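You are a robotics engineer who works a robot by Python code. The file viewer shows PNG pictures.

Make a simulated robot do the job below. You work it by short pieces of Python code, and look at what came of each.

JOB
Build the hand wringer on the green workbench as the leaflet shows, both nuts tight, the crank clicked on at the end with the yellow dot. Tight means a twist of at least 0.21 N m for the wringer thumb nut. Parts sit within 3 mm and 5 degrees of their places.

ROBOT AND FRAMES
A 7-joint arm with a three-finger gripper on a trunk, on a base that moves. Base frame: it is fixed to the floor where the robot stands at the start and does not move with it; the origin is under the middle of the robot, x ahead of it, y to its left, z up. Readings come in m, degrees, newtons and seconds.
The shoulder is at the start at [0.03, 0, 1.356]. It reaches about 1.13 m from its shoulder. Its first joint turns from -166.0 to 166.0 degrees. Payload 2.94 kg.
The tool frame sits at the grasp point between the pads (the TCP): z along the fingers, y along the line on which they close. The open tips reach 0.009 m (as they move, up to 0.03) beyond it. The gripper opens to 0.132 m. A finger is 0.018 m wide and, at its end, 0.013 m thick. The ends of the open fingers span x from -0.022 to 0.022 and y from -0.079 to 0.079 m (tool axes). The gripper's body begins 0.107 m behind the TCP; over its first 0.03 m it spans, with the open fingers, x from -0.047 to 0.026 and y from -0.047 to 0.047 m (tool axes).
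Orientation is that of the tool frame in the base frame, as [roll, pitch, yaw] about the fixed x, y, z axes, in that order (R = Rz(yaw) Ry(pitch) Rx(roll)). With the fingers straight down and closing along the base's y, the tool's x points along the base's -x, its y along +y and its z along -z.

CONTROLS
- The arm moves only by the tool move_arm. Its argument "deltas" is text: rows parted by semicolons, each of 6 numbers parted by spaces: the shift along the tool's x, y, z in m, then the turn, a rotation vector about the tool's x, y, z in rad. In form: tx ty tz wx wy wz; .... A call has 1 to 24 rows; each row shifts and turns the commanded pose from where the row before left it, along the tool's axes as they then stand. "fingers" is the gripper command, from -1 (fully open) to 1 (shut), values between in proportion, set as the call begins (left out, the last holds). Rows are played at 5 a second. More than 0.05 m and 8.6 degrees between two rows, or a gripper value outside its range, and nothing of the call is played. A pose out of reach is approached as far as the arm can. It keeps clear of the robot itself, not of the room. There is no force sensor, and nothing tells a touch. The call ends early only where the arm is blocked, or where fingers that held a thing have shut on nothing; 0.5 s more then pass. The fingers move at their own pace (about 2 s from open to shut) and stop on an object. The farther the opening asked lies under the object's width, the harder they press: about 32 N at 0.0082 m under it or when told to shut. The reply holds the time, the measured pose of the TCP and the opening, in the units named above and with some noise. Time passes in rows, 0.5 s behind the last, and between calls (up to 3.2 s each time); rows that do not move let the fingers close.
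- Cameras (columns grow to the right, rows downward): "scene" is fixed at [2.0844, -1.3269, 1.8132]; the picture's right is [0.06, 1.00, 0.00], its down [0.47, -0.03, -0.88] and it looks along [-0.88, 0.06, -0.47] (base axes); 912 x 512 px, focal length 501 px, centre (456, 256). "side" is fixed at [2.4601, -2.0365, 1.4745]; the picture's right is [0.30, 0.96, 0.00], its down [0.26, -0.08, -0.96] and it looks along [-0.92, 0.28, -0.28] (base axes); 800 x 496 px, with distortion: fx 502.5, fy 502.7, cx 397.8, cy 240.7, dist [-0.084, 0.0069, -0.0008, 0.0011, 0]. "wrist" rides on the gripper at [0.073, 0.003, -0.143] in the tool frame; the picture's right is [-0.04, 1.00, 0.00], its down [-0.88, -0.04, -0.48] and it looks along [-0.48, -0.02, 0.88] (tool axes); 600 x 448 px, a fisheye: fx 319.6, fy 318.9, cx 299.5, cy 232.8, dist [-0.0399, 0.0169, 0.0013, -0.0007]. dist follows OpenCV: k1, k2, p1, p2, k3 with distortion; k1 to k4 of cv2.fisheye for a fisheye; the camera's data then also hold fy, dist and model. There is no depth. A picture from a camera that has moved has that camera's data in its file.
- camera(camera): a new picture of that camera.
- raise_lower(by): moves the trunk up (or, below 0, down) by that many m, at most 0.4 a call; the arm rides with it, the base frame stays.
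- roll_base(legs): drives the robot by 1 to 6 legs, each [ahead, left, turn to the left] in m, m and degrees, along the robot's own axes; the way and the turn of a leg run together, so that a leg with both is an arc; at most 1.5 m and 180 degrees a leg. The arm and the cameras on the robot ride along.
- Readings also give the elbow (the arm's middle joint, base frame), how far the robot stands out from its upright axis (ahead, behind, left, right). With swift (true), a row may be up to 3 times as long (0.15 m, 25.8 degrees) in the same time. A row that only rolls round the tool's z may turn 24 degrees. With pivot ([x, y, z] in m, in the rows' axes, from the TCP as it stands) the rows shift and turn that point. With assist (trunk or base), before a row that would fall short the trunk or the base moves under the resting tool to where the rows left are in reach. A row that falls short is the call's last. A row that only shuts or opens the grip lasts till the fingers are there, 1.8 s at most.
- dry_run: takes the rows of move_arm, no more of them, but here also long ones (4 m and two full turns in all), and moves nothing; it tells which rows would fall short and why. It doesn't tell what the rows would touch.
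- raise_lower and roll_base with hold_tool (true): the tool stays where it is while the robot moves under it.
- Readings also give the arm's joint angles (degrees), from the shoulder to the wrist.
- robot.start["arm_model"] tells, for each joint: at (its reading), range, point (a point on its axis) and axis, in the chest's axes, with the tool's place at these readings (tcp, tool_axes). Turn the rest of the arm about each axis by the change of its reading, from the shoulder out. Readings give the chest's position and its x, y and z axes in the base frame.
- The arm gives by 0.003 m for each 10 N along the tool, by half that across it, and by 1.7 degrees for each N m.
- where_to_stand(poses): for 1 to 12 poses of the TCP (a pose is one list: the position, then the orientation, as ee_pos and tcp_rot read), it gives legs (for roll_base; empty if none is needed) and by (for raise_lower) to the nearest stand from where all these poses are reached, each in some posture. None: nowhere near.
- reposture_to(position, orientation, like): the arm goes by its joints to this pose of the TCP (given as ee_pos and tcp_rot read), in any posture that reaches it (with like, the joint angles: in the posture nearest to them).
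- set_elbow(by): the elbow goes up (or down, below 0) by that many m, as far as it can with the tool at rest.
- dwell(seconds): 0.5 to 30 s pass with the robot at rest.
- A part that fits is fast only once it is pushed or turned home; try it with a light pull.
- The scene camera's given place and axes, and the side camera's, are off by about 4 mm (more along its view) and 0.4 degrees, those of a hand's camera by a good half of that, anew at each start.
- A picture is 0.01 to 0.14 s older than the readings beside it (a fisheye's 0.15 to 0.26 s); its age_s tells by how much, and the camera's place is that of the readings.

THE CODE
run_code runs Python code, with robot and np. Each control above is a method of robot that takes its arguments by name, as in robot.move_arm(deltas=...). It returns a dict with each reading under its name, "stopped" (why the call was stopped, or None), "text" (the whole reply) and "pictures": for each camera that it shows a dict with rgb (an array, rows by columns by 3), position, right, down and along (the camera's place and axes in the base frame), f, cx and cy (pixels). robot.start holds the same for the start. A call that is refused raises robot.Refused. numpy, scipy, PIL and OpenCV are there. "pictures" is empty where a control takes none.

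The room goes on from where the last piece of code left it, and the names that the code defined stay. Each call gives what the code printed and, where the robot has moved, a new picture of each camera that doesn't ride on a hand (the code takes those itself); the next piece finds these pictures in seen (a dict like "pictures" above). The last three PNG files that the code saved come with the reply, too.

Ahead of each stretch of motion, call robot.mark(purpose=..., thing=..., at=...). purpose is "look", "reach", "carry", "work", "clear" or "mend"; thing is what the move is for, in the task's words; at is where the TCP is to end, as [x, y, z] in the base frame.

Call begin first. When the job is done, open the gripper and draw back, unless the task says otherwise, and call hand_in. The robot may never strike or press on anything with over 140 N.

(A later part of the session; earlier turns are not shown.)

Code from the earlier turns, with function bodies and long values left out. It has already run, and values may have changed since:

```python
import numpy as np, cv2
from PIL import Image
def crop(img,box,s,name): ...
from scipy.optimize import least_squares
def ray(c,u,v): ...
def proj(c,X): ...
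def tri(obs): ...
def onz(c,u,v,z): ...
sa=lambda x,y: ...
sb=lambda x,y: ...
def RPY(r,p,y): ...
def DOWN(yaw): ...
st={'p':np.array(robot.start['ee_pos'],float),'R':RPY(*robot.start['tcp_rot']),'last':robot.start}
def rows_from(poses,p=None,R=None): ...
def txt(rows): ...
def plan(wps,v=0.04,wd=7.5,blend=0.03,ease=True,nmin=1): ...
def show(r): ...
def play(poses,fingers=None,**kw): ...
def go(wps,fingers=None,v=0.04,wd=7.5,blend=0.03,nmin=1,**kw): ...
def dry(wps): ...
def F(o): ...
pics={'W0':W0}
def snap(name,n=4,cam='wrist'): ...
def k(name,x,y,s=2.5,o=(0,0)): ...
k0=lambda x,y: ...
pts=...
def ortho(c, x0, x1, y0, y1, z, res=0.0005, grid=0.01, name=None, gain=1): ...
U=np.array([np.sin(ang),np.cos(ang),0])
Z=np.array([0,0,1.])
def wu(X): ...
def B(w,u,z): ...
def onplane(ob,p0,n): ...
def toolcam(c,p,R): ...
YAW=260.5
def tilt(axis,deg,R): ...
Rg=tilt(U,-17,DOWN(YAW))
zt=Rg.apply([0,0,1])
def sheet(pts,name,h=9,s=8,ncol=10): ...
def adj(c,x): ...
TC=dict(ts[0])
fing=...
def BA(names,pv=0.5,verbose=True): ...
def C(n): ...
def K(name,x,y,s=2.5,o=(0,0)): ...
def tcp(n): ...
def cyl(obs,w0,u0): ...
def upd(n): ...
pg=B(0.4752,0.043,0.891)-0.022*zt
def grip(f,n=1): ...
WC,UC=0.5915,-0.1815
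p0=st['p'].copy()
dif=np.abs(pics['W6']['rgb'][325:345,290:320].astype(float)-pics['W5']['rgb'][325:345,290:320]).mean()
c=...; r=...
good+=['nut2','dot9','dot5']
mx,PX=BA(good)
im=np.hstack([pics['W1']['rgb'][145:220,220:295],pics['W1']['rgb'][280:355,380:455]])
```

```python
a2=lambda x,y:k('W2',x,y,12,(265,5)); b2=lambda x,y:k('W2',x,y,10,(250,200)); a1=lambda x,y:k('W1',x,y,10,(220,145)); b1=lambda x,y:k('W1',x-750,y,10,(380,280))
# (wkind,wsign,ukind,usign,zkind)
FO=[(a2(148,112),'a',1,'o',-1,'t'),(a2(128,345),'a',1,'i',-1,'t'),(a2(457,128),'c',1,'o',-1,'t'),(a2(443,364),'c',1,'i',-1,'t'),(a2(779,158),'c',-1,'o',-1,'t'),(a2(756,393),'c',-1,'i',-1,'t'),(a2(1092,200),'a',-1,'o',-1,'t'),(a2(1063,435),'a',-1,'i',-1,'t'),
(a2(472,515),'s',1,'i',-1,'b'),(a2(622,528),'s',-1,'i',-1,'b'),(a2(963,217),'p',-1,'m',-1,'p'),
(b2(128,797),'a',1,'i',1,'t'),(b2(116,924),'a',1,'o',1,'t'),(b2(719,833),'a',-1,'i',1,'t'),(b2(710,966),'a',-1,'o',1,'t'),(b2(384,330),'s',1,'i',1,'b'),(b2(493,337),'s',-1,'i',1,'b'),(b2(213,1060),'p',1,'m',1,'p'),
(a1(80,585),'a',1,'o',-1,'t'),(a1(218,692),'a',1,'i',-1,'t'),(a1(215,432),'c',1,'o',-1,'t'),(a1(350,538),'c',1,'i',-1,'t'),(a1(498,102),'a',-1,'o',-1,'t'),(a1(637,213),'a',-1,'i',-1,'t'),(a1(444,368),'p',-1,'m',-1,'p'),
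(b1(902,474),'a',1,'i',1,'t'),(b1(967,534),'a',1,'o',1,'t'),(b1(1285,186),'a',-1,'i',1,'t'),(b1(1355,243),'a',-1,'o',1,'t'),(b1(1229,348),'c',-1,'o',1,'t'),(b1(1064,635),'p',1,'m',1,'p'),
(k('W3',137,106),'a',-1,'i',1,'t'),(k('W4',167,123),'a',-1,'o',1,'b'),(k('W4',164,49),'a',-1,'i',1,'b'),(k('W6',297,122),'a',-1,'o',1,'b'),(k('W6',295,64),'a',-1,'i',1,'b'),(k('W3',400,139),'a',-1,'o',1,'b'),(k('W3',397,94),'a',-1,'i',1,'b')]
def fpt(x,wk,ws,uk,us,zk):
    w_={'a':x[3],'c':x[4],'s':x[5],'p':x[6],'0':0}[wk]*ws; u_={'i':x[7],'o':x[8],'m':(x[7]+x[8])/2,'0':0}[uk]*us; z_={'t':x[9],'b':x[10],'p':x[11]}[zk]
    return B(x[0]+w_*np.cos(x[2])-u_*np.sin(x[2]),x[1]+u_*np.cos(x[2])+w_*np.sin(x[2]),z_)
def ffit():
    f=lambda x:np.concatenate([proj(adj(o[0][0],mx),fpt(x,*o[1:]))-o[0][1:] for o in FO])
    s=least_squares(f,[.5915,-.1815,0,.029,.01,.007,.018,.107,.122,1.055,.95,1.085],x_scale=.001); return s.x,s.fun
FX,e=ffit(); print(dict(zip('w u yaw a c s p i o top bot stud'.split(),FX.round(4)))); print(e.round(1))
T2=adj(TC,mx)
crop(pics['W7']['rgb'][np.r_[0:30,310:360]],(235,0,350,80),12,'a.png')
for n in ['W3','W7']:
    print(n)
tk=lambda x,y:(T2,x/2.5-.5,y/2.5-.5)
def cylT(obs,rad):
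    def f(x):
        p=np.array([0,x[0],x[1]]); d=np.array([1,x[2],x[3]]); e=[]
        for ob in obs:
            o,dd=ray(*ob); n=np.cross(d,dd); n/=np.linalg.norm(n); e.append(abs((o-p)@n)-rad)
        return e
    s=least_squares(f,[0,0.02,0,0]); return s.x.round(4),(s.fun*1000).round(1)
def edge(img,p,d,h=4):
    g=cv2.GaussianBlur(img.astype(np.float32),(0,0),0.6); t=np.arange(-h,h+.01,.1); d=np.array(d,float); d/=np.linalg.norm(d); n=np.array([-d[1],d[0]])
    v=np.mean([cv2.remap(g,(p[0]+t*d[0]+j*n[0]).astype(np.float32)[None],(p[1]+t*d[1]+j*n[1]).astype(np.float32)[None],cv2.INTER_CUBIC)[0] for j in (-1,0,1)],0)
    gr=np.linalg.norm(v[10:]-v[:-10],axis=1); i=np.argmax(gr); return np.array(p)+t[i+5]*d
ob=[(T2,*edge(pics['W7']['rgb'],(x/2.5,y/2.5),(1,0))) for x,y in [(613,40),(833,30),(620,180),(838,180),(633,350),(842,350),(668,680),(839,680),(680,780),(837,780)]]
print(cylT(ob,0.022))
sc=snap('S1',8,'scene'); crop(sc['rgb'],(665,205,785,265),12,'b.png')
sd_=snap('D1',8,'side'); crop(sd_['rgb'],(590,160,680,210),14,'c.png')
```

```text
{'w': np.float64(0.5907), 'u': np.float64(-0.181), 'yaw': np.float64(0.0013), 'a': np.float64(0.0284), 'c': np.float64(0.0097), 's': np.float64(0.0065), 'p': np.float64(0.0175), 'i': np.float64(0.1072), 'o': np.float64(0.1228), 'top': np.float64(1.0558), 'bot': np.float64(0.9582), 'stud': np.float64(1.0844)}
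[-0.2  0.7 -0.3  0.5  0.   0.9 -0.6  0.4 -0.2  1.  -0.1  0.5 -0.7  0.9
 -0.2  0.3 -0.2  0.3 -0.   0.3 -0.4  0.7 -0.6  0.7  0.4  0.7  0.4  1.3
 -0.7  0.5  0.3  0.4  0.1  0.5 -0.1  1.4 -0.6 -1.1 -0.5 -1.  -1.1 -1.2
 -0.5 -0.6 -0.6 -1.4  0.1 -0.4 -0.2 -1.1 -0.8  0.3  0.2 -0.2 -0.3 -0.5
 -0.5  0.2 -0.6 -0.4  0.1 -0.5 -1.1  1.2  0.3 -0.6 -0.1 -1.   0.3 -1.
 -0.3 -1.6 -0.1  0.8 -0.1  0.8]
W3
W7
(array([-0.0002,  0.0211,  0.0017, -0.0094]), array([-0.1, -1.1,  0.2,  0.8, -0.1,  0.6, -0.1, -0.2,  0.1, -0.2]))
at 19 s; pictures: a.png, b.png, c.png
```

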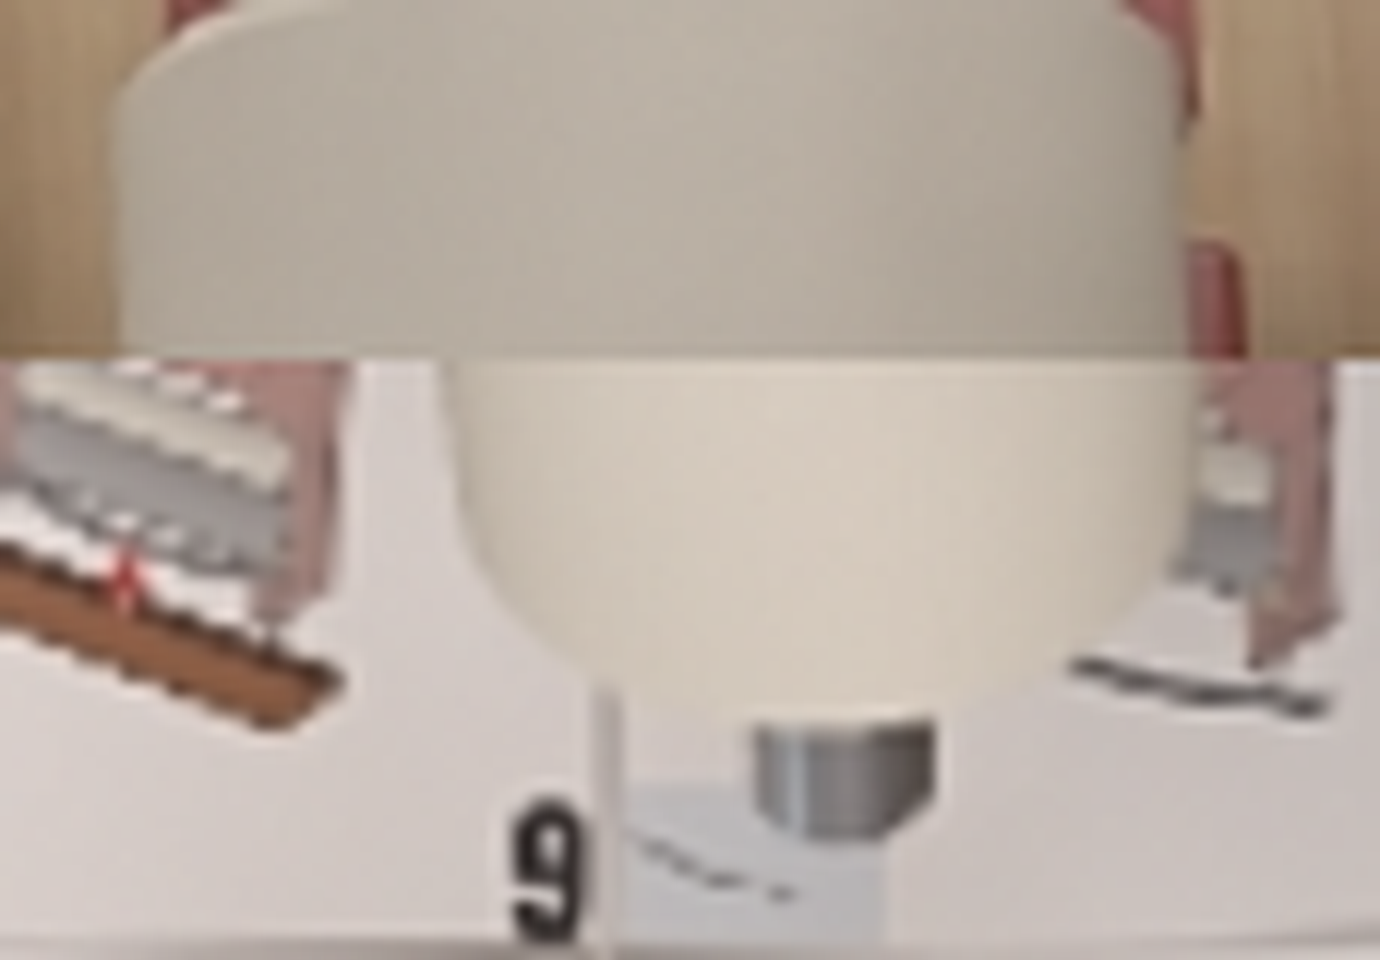

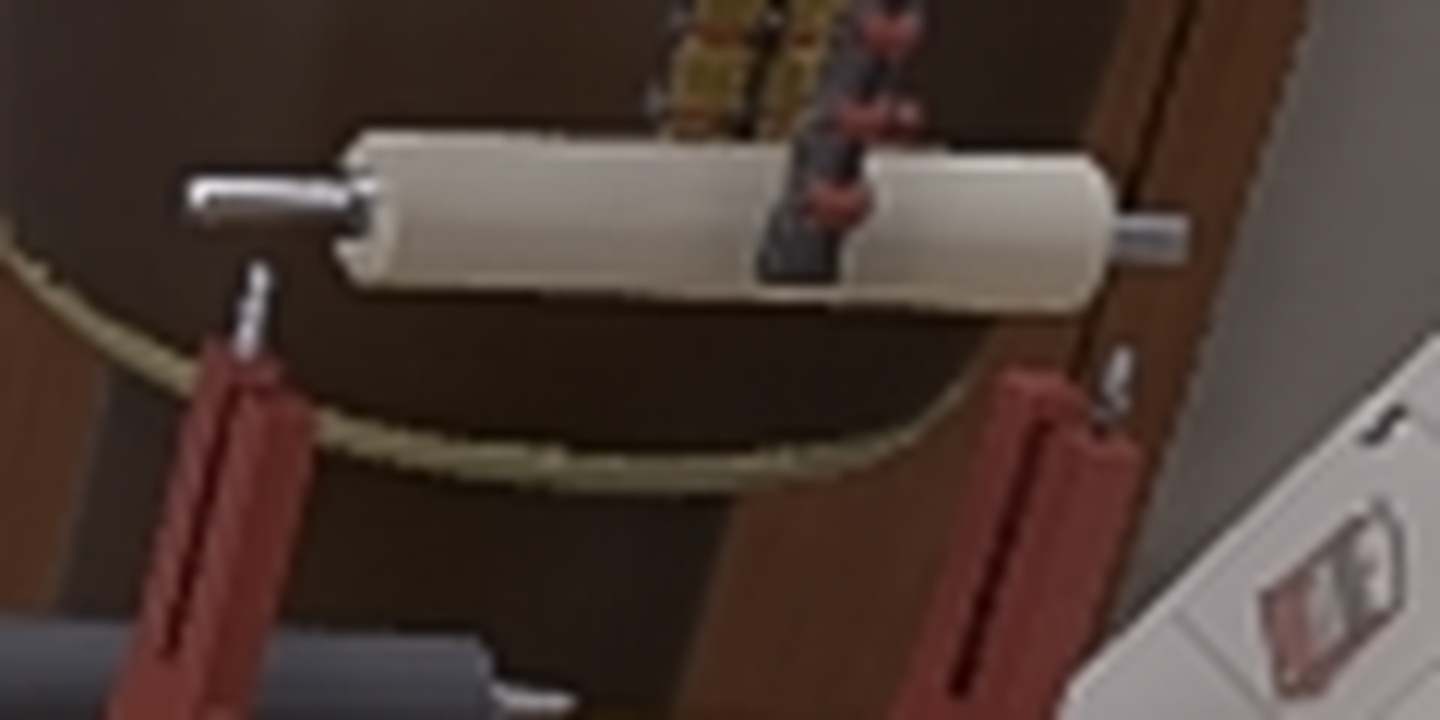

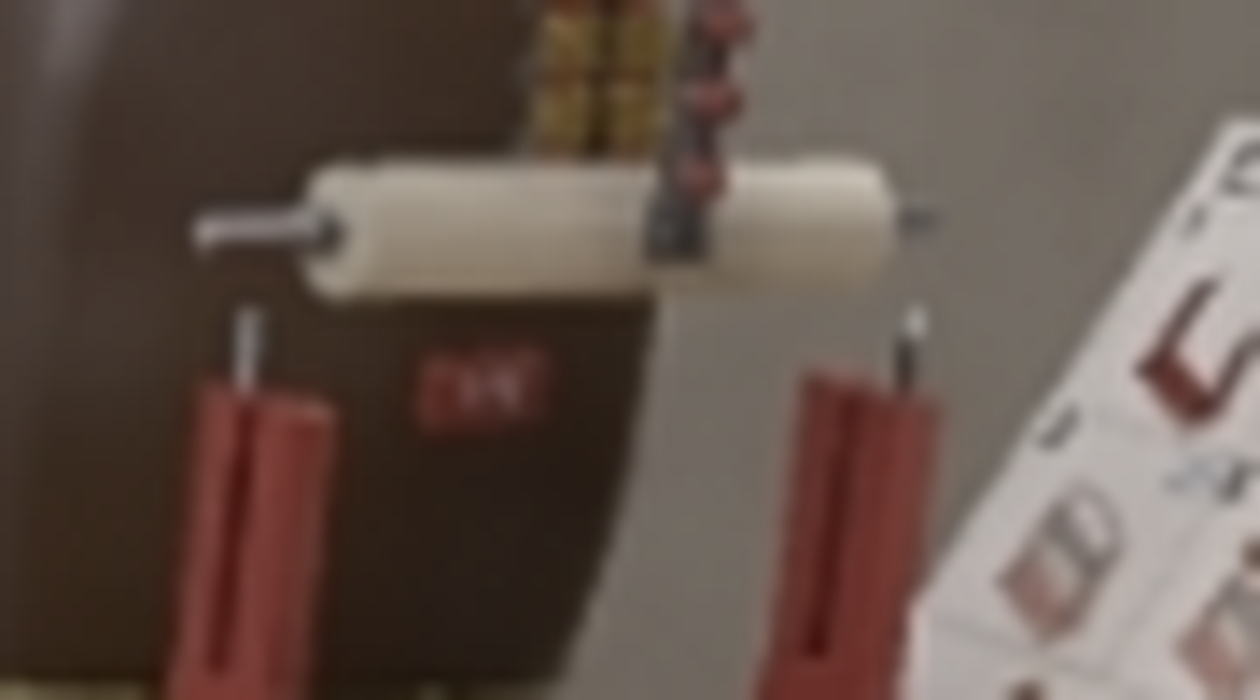

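```python
from scipy.sparse import lil_matrix
CV={}
def BA2(pv=1.0,verbose=True):
    global mx,PX,FX,T2
    nm=lambda c:[n for n,q in pics.items() if q is c][0]
    cams=sorted({nm(c) for n in good for c,u,v in pts[n]}|{nm(o[0][0]) for o in FO}); nc=len(cams)
    X0=np.array([PX[n] if n in PX else tri(pts[n])[0] for n in good])
    ob=[np.array([(i,u,v) for i,n in enumerate(good) for c,u,v in pts[n] if c is pics[q]]).reshape(-1,3) for q in cams]
    fo=[[o for o in FO if o[0][0] is pics[q]] for q in cams]; fa=np.array(fing); isw=np.array([q[0]=='W' for q in cams])
    sig=np.array([pv*np.array([.0007]*3+[.002]*3) if w_ else np.array([.005]*3+[.007]*3) for w_ in isw])
    def cam(x,i): return adj(pics[cams[i]],x[:6]*isw[i]+x[22+6*i:28+6*i])
    def f(x):
        X=x[22+6*nc:].reshape(-1,3); e=[]
        for i in range(nc):
            c=cam(x,i)
            if len(ob[i]): e.append(((proj(c,X[ob[i][:,0].astype(int)])-ob[i][:,1:])/0.3).ravel())
            if fo[i]: e.append(((proj(c,[fpt(x[10:22],*o[1:]) for o in fo[i]])-np.array([o[0][1:] for o in fo[i]]))/0.35).ravel())
        FP=np.stack([fa[:,3],fa[:,2]+np.sign(fa[:,2])*x[9],x[6:9][fa[:,4].astype(int)]],1)
        e.append(((proj(adj(TC,x[:6]),FP)-(fa[:,:2]/2.5-.5))/1.0).ravel())
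        e+=[x[:3]/0.0025,x[3:6]/np.radians(.25),[x[9]/0.0005],(x[22:22+6*nc].reshape(-1,6)/sig).ravel()]
        return np.concatenate(e)
    s=least_squares(f,np.r_[mx,.007,-.072,.028,0,FX,np.zeros(6*nc),X0.ravel()],loss='soft_l1',x_scale=0.001,max_nfev=25)
    sd=np.sqrt(np.diag(np.linalg.inv(s.jac.T@s.jac))); x=s.x
    print('mount',(x[:3]*1000).round(2),np.degrees(x[3:6]).round(3),'sd',(sd[:3]*1000).round(2),np.degrees(sd[3:6]).round(3),'fing',x[6:10].round(4),'rms',np.sqrt(np.mean(s.fun**2)).round(2),'max',np.abs(s.fun).max().round(1))
    mx=x[:6]; FX=x[10:22]; PX={n:X for n,X in zip(good,x[22+6*nc:].reshape(-1,3))}; T2=adj(TC,mx)
    print({a:float(b) for a,b in zip('w u yaw a c s p i o top bot stud'.split(),FX.round(4))},(sd[10:22]*1000).round(1))
    for i,q in enumerate(cams): CV[q]=cam(x,i)
    if verbose:
        for i,q in enumerate(cams): print(q,(x[22+6*i:28+6*i]*1000).round(1))
        for n,X in PX.items(): print(n,wu(X))
def C(n): return CV[n] if n in CV else adj(pics[n],mx)
BA2()
ob=[(T2,)+o[1:] for o in ob]; cx,_=cylT(ob,0.022); print(cx)
def hitcyl(o_,y0,z0,rad):
    o,d=ray(*o_); a_=d[1]**2+d[2]**2; b_=2*((o[1]-y0)*d[1]+(o[2]-z0)*d[2]); c_=(o[1]-y0)**2+(o[2]-z0)**2-rad**2
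    return (o+d*(-b_-np.sqrt(max(b_*b_-4*a_*c_,0)))/(2*a_)).round(4)
for x,y in [(200,33),(300,3),(1130,12),(830,720),(600,685),(1070,660)]:
    print(hitcyl((T2,235+x/12-.5,(y/12 if y<360 else 280+y/12)-.5),0,0.0215,0.022))
print('axle end',hitcyl((T2,235+850/12-.5,280+842/12-.5),0,0.0215,0.006),[onz(T2,235+x/12-.5,280+770/12-.5,0.0215) for x in (753,936)])
print('W3 ends',wu(onz(*K('W3',726,81),0.912)),wu(onz(*K('W3',750,625),0.912)),'collar',wu(onz(*K('W3',724,70),0.901)))
```

```text
mount [-0.01  2.32  0.67] [0.074 0.274 0.042] sd [0.41 1.24 2.09] [0.085 0.107 0.121] fing [ 0.0049 -0.0721  0.0269  0.0002] rms 0.85 max 4.5
{'w': 0.5914, 'u': -0.1812, 'yaw': 0.0006, 'a': 0.0286, 'c': 0.0096, 's': 0.0065, 'p': 0.0176, 'i': 0.1074, 'o': 0.123, 'top': 1.0558, 'bot': 0.9585, 'stud': 1.0844} [0.6 0.7 2.5 0.1 0.1 0.2 0.2 0.2 0.3 2.3 2.3 2.4]
W0 [ 0.3 -0.3  0.4 -0.1 -2.  -0.5]
W1 [-0.3 -0.8 -0.1 -0.9 -2.9  1.1]
W2 [-1.1  0.5  0.3  0.2  0.6 -0.2]
W3 [-0.5  0.6  0.3 -0.6  0.4 -1.7]
W4 [ 0.  -0.  -0.2 -1.2  1.  -0.9]
W6 [ 0.4  0.1 -0.8  0.2  0.  -2.3]
W7 [-0.  -0.7 -0.3  2.3 -0.2  4.2]
dot [ 0.561  -0.2664  0.8817]
barholeR [ 0.7299 -0.1374  0.8821]
barholeL [ 0.6951 -0.3689  0.8833]
studL [ 0.5739 -0.2965  1.0843]
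nut1 [ 0.7704 -0.0595  0.8838]
cranktop [ 0.868  -0.232   0.9385]
hub [ 0.9247 -0.1979  0.8854]
baseLL [ 0.5404 -0.3118  0.8776]
baseLH [ 0.6437 -0.3116  0.8761]
baseRL [ 0.5406 -0.0505  0.8795]
leafBR [ 0.9269 -0.0315  0.8743]
boardc [ 0.442  -0.3963  0.8668]
prLa [ 0.6202 -0.304   1.0539]
prLb [ 0.62   -0.2887  1.0541]
6 [0.6235 0.0605 1.0248]
5 [0.5224 0.0618 1.0252]
1 [0.5215 0.1049 1.1018]
nutpic [ 7.355e-01 -9.000e-04  9.210e-01]
dot1 [0.5778 0.0706 1.0417]
prRb [ 0.5632 -0.0739  1.0555]
baseRH [ 0.6433 -0.0506  0.8785]
nut2 [ 0.9043 -0.3552  0.8838]
dot9 [ 0.6293 -0.0173  0.8861]
dot5 [0.5774 0.0268 0.9645]
[-0.0002  0.0202  0.0021 -0.0097]
[ 0.1096 -0.017   0.0075]
[ 0.1094 -0.0127  0.0035]
[0.109  0.0186 0.0097]
[-0.0869 -0.0004 -0.0005]
[-0.0882 -0.0132  0.0039]
[-0.0873  0.0131  0.0038]
axle end [-1.162e-01  1.000e-04  1.550e-02] [array([-0.1156, -0.006 ,  0.0215]), array([-0.1163,  0.0058,  0.0215])]
W3 ends [ 0.4692 -0.0656  0.912 ] [0.469  0.1328 0.912 ] collar [ 0.4734 -0.0713  0.901 ]
at 19 s; pictures: none, as the robot has not moved
```

```python
WC,UC=FX[0],FX[1]
def meas(r): return wu(np.array(r['ee_pos']))
st['off']=B(-0.0005,0.0006,0.001)
r=go([(B(WC,UC+0.011,1.088)-st['off'],DOWN(YAW))],v=0.02); print(meas(r))
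c=snap('W8'); print(wu(tcp('W8')[0]))
def overlay(n,name,box=(0,0,600,448),s=2.5,extra=[]):
    c=C(n); x0,y0,x1,y1=box
    im=np.array(Image.fromarray(c['rgb'][y0:y1,x0:x1]).resize((int((x1-x0)*s),int((y1-y0)*s)),Image.LANCZOS))
    Q=[fpt(FX,a,b,c_,d,'t') for a in 'ac' for b in (1,-1) for c_ in 'io' for d in (1,-1)]+[fpt(FX,'p',b,'m',b,'p') for b in (1,-1)]
    for i,q in enumerate(Q+list(extra)):
        uv=(proj(c,q)+.5-[x0,y0])*s; cv2.circle(im,(int(uv[0]),int(uv[1])),2,(0,255,255) if i<len(Q) else (0,255,0),-1)
    Image.fromarray(im).save(name)
overlay('W8','a.png')
sc=snap('S2',8,'scene'); crop(sc['rgb'],(665,205,785,265),12,'b.png')
```

```text
t 19.8 pos [0.5539, -0.2672, 1.0906] rot [-179.8, -0.1, -99.3] open 0.0439 J [27.1, 43.7, -9.7, 112.0, 0.1, 33.4, -107.9] stopped None
   err mm [-1.7 -1.1  3.6] deg [-0.13 -0.18  0.2 ]
[ 0.5904 -0.1721  1.0906]
[ 0.5905 -0.1717  1.0894]
at 20 s; pictures: scene, side, a.png, b.png
```

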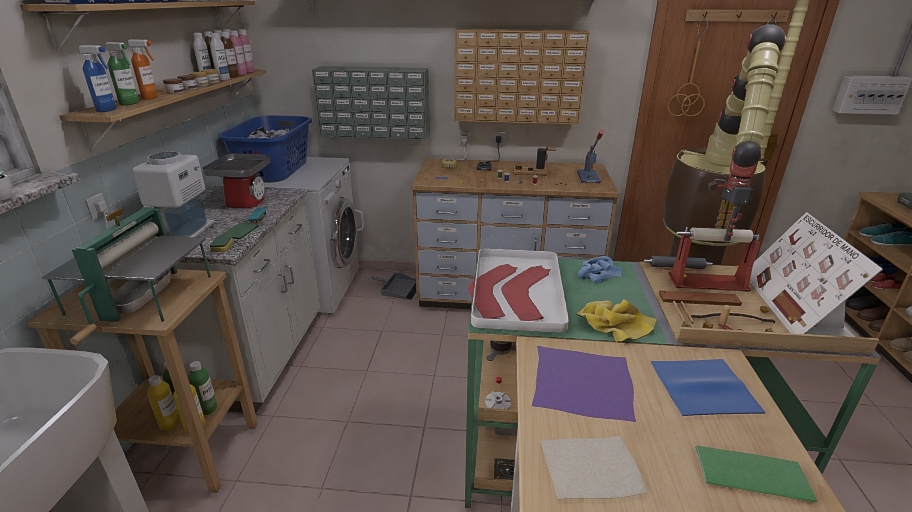

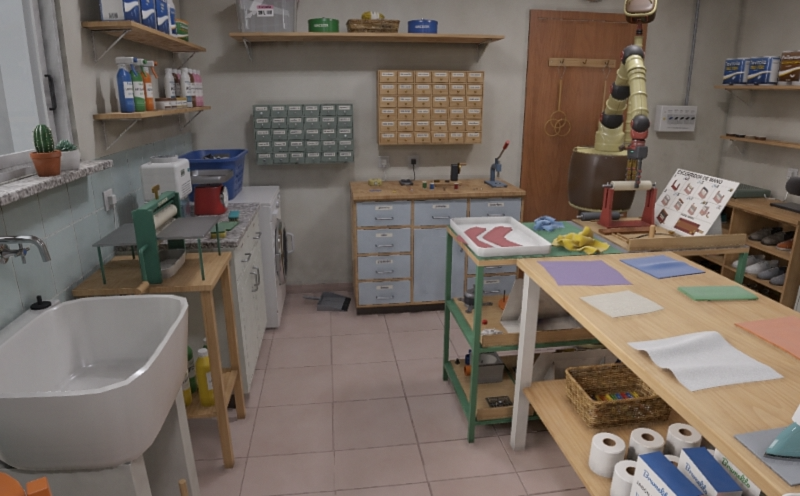

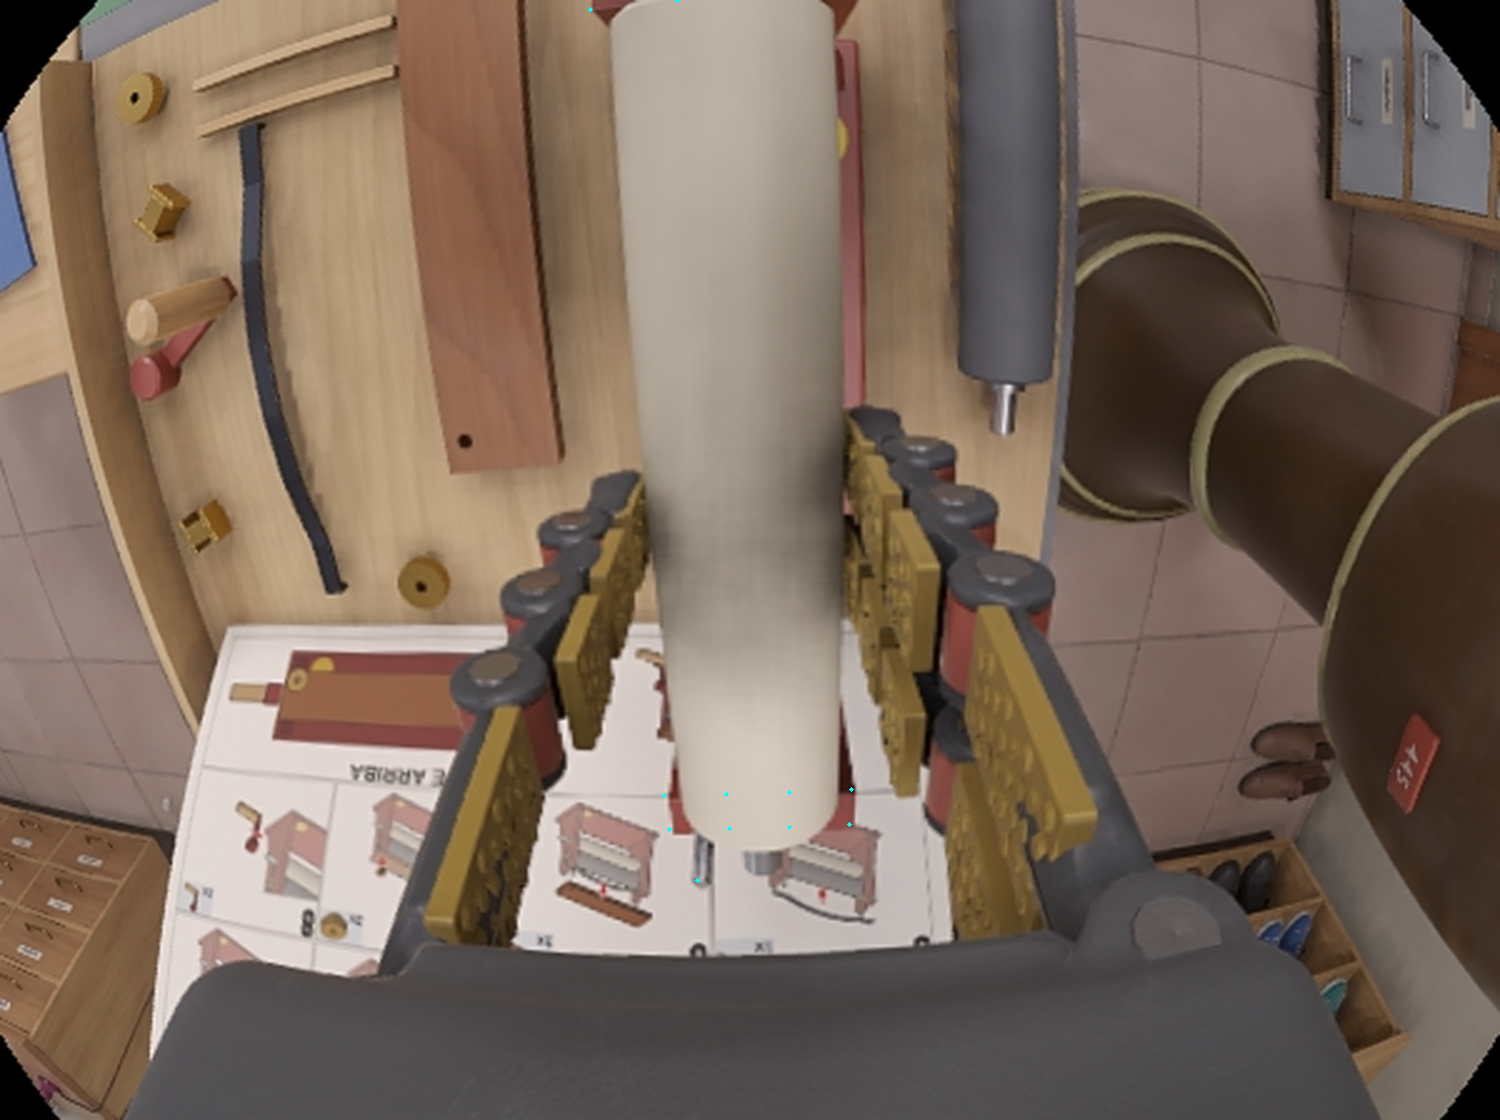

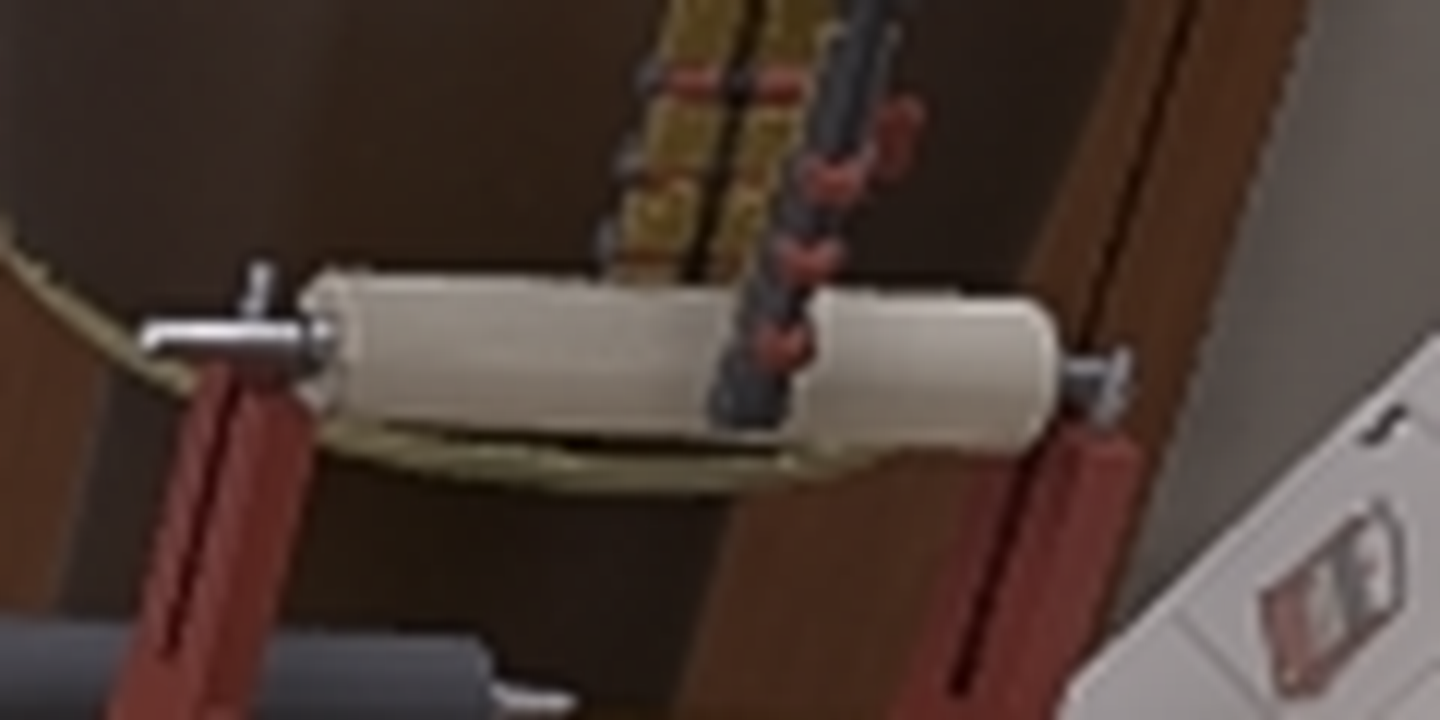

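```python
st['off']=B(-0.0005,0.0,0.0015)
r=go([(B(WC,UC+0.011,1.060)-st['off'],DOWN(YAW))],v=0.008); print(meas(r))
if abs(meas(r)[2]-1.060)<0.003 and not r['stopped']:
    r=go([(B(WC,UC+0.011,0.9855)-st['off'],DOWN(YAW))],v=0.014); print(meas(r))
c=snap('W9'); print(wu(tcp('W9')[0])); overlay('W9','a.png')
sc=snap('S3',8,'scene'); crop(sc['rgb'],(655,215,785,295),11,'b.png')
```

```text
t 21.1 pos [0.556, -0.2651, 1.0612] rot [-179.9, -0.1, -99.3] open 0.0439 J [26.8, 46.2, -8.4, 110.9, 0.0, 30.9, -107.5] stopped None
   err mm [0.3 0.4 2.7] deg [-0.11 -0.08  0.2 ]
[ 0.5921 -0.1697  1.0612]
t 22.8 pos [0.5557, -0.2649, 0.9857] rot [180.0, 0.1, -99.2] open 0.0439 J [27.0, 52.4, -5.2, 107.8, 0.5, 24.7, -108.1] stopped None
   err mm [0.  0.6 1.7] deg [ 0.1  -0.02  0.3 ]
[ 0.5918 -0.1696  0.9857]
[ 0.5914 -0.1703  0.985 ]
at 23 s; pictures: scene, side, a.png, b.png
```

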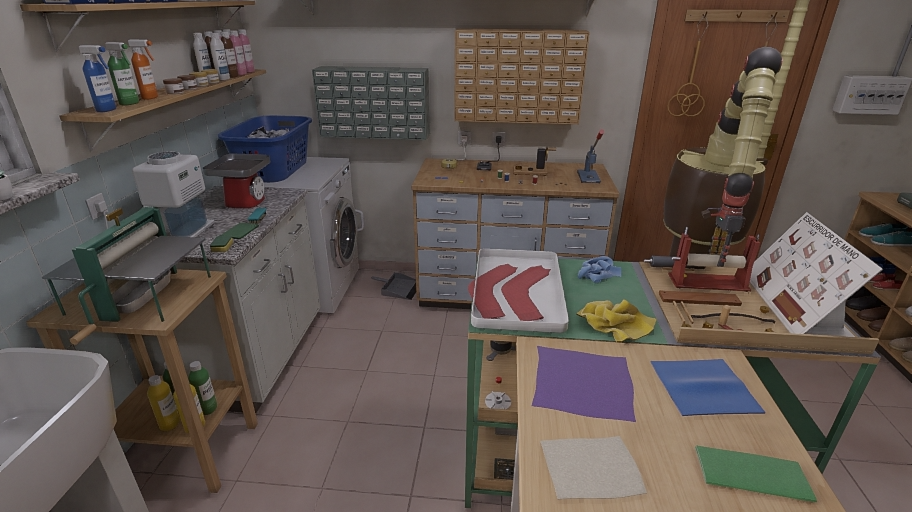

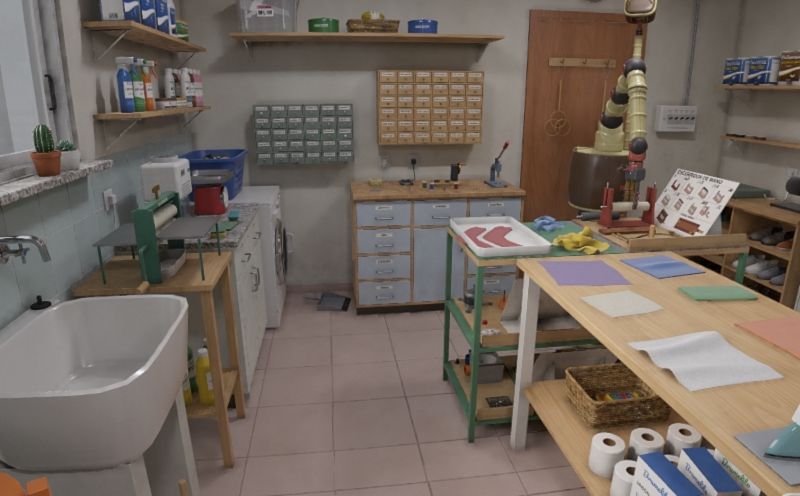

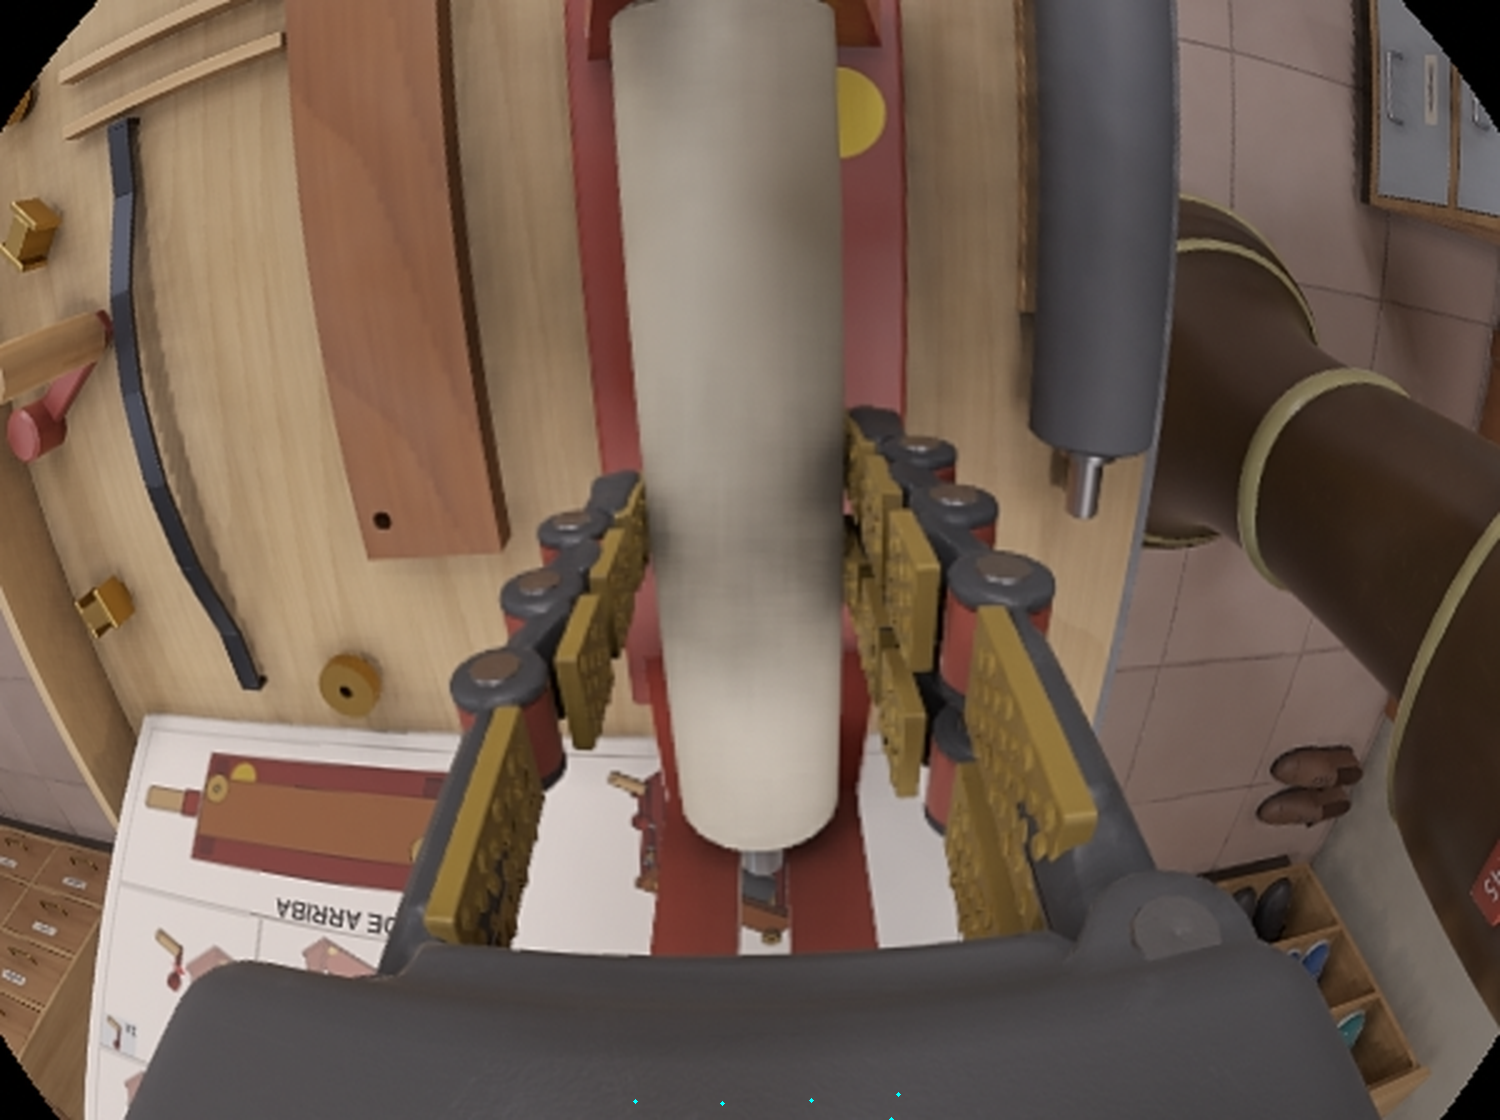

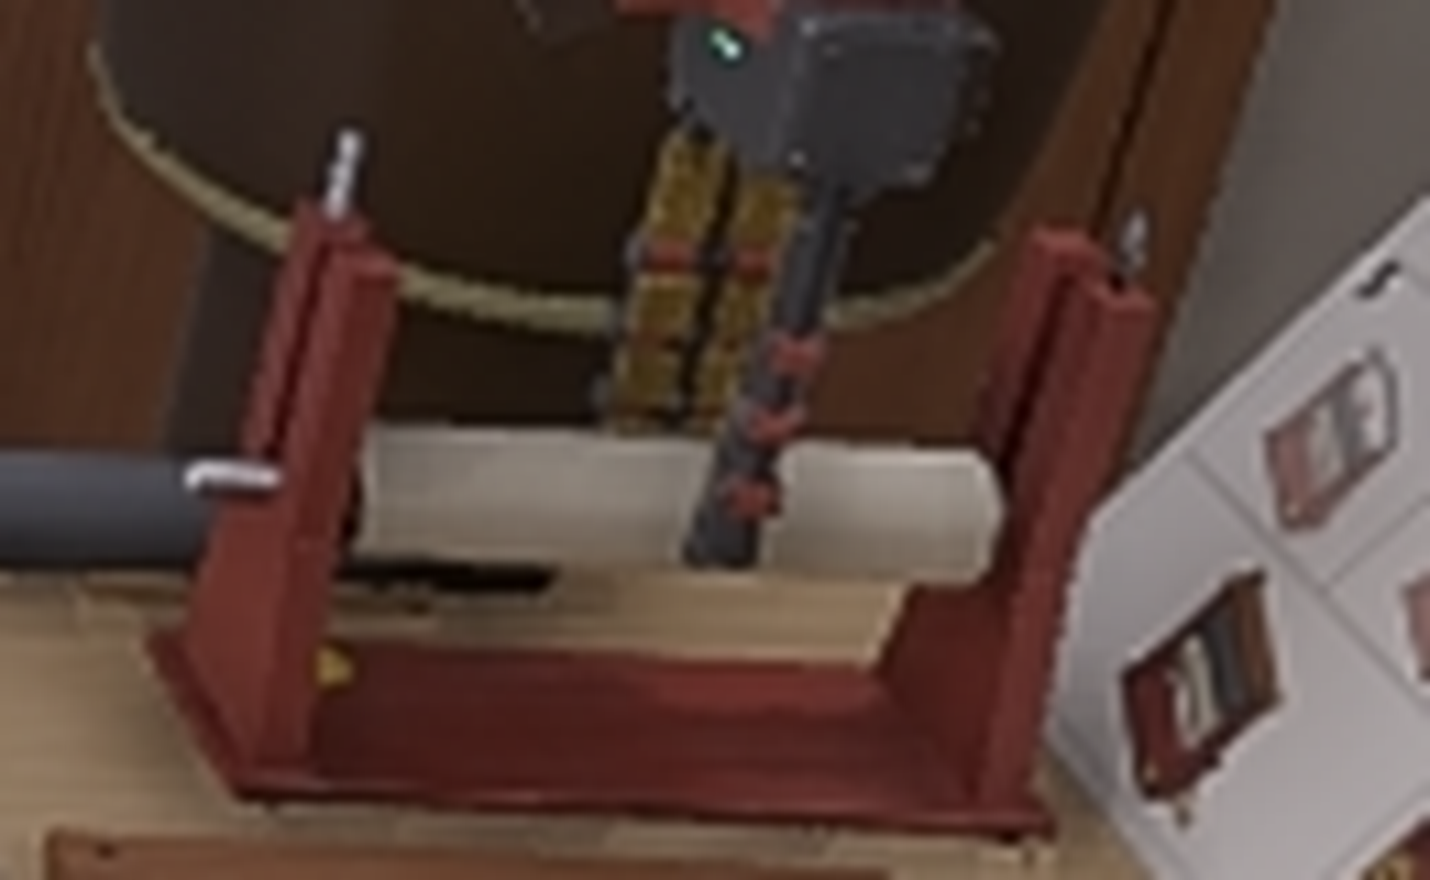

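```python
robot.mark(purpose='clear',thing='white lower roller',at=list(B(WC,UC+0.011,1.04)))
r=play([(st['p']-0.0015*Z,st['R'])]*3,fingers=F(0.066))
c=snap('W10'); crop(np.hstack([pics['W9']['rgb'][300:385,250:360],c['rgb'][300:385,250:360]]),(0,0,220,85),6,'b.png')
robot.mark(purpose='reach',thing='grey upper roller',at=list(B(0.476,-0.267,0.908)))
r=go([(B(WC,UC+0.011,1.045),None),(B(0.485,-0.22,1.035),None),(B(0.4765,-0.267,0.965),None)],v=0.035,blend=0.025); print(meas(r))
c=snap('W11'); print(wu(tcp('W11')[0])); overlay('W11','a.png')
```

```text
t 24.2 pos [0.5556, -0.2644, 0.9849] rot [-179.9, 0.1, -99.2] open 0.066 J [27.0, 52.6, -5.2, 107.7, 0.6, 24.6, -108.2] stopped None
   err mm [-0.1  1.1  2.4] deg [ 0.08 -0.11  0.3 ]
t 26.6 pos [0.4262, -0.3425, 0.9674] rot [180.0, 0.2, -99.2] open 0.066 J [41.0, 48.1, 0.7, 114.7, 1.1, 16.3, -122.8] stopped None
   err mm [ 0.3 -0.5  2.4] deg [ 0.2  -0.03  0.3 ]
[ 0.4769 -0.2675  0.9674]
[ 0.4771 -0.2688  0.9655]
at 27 s; pictures: scene, side, b.png, a.png
```

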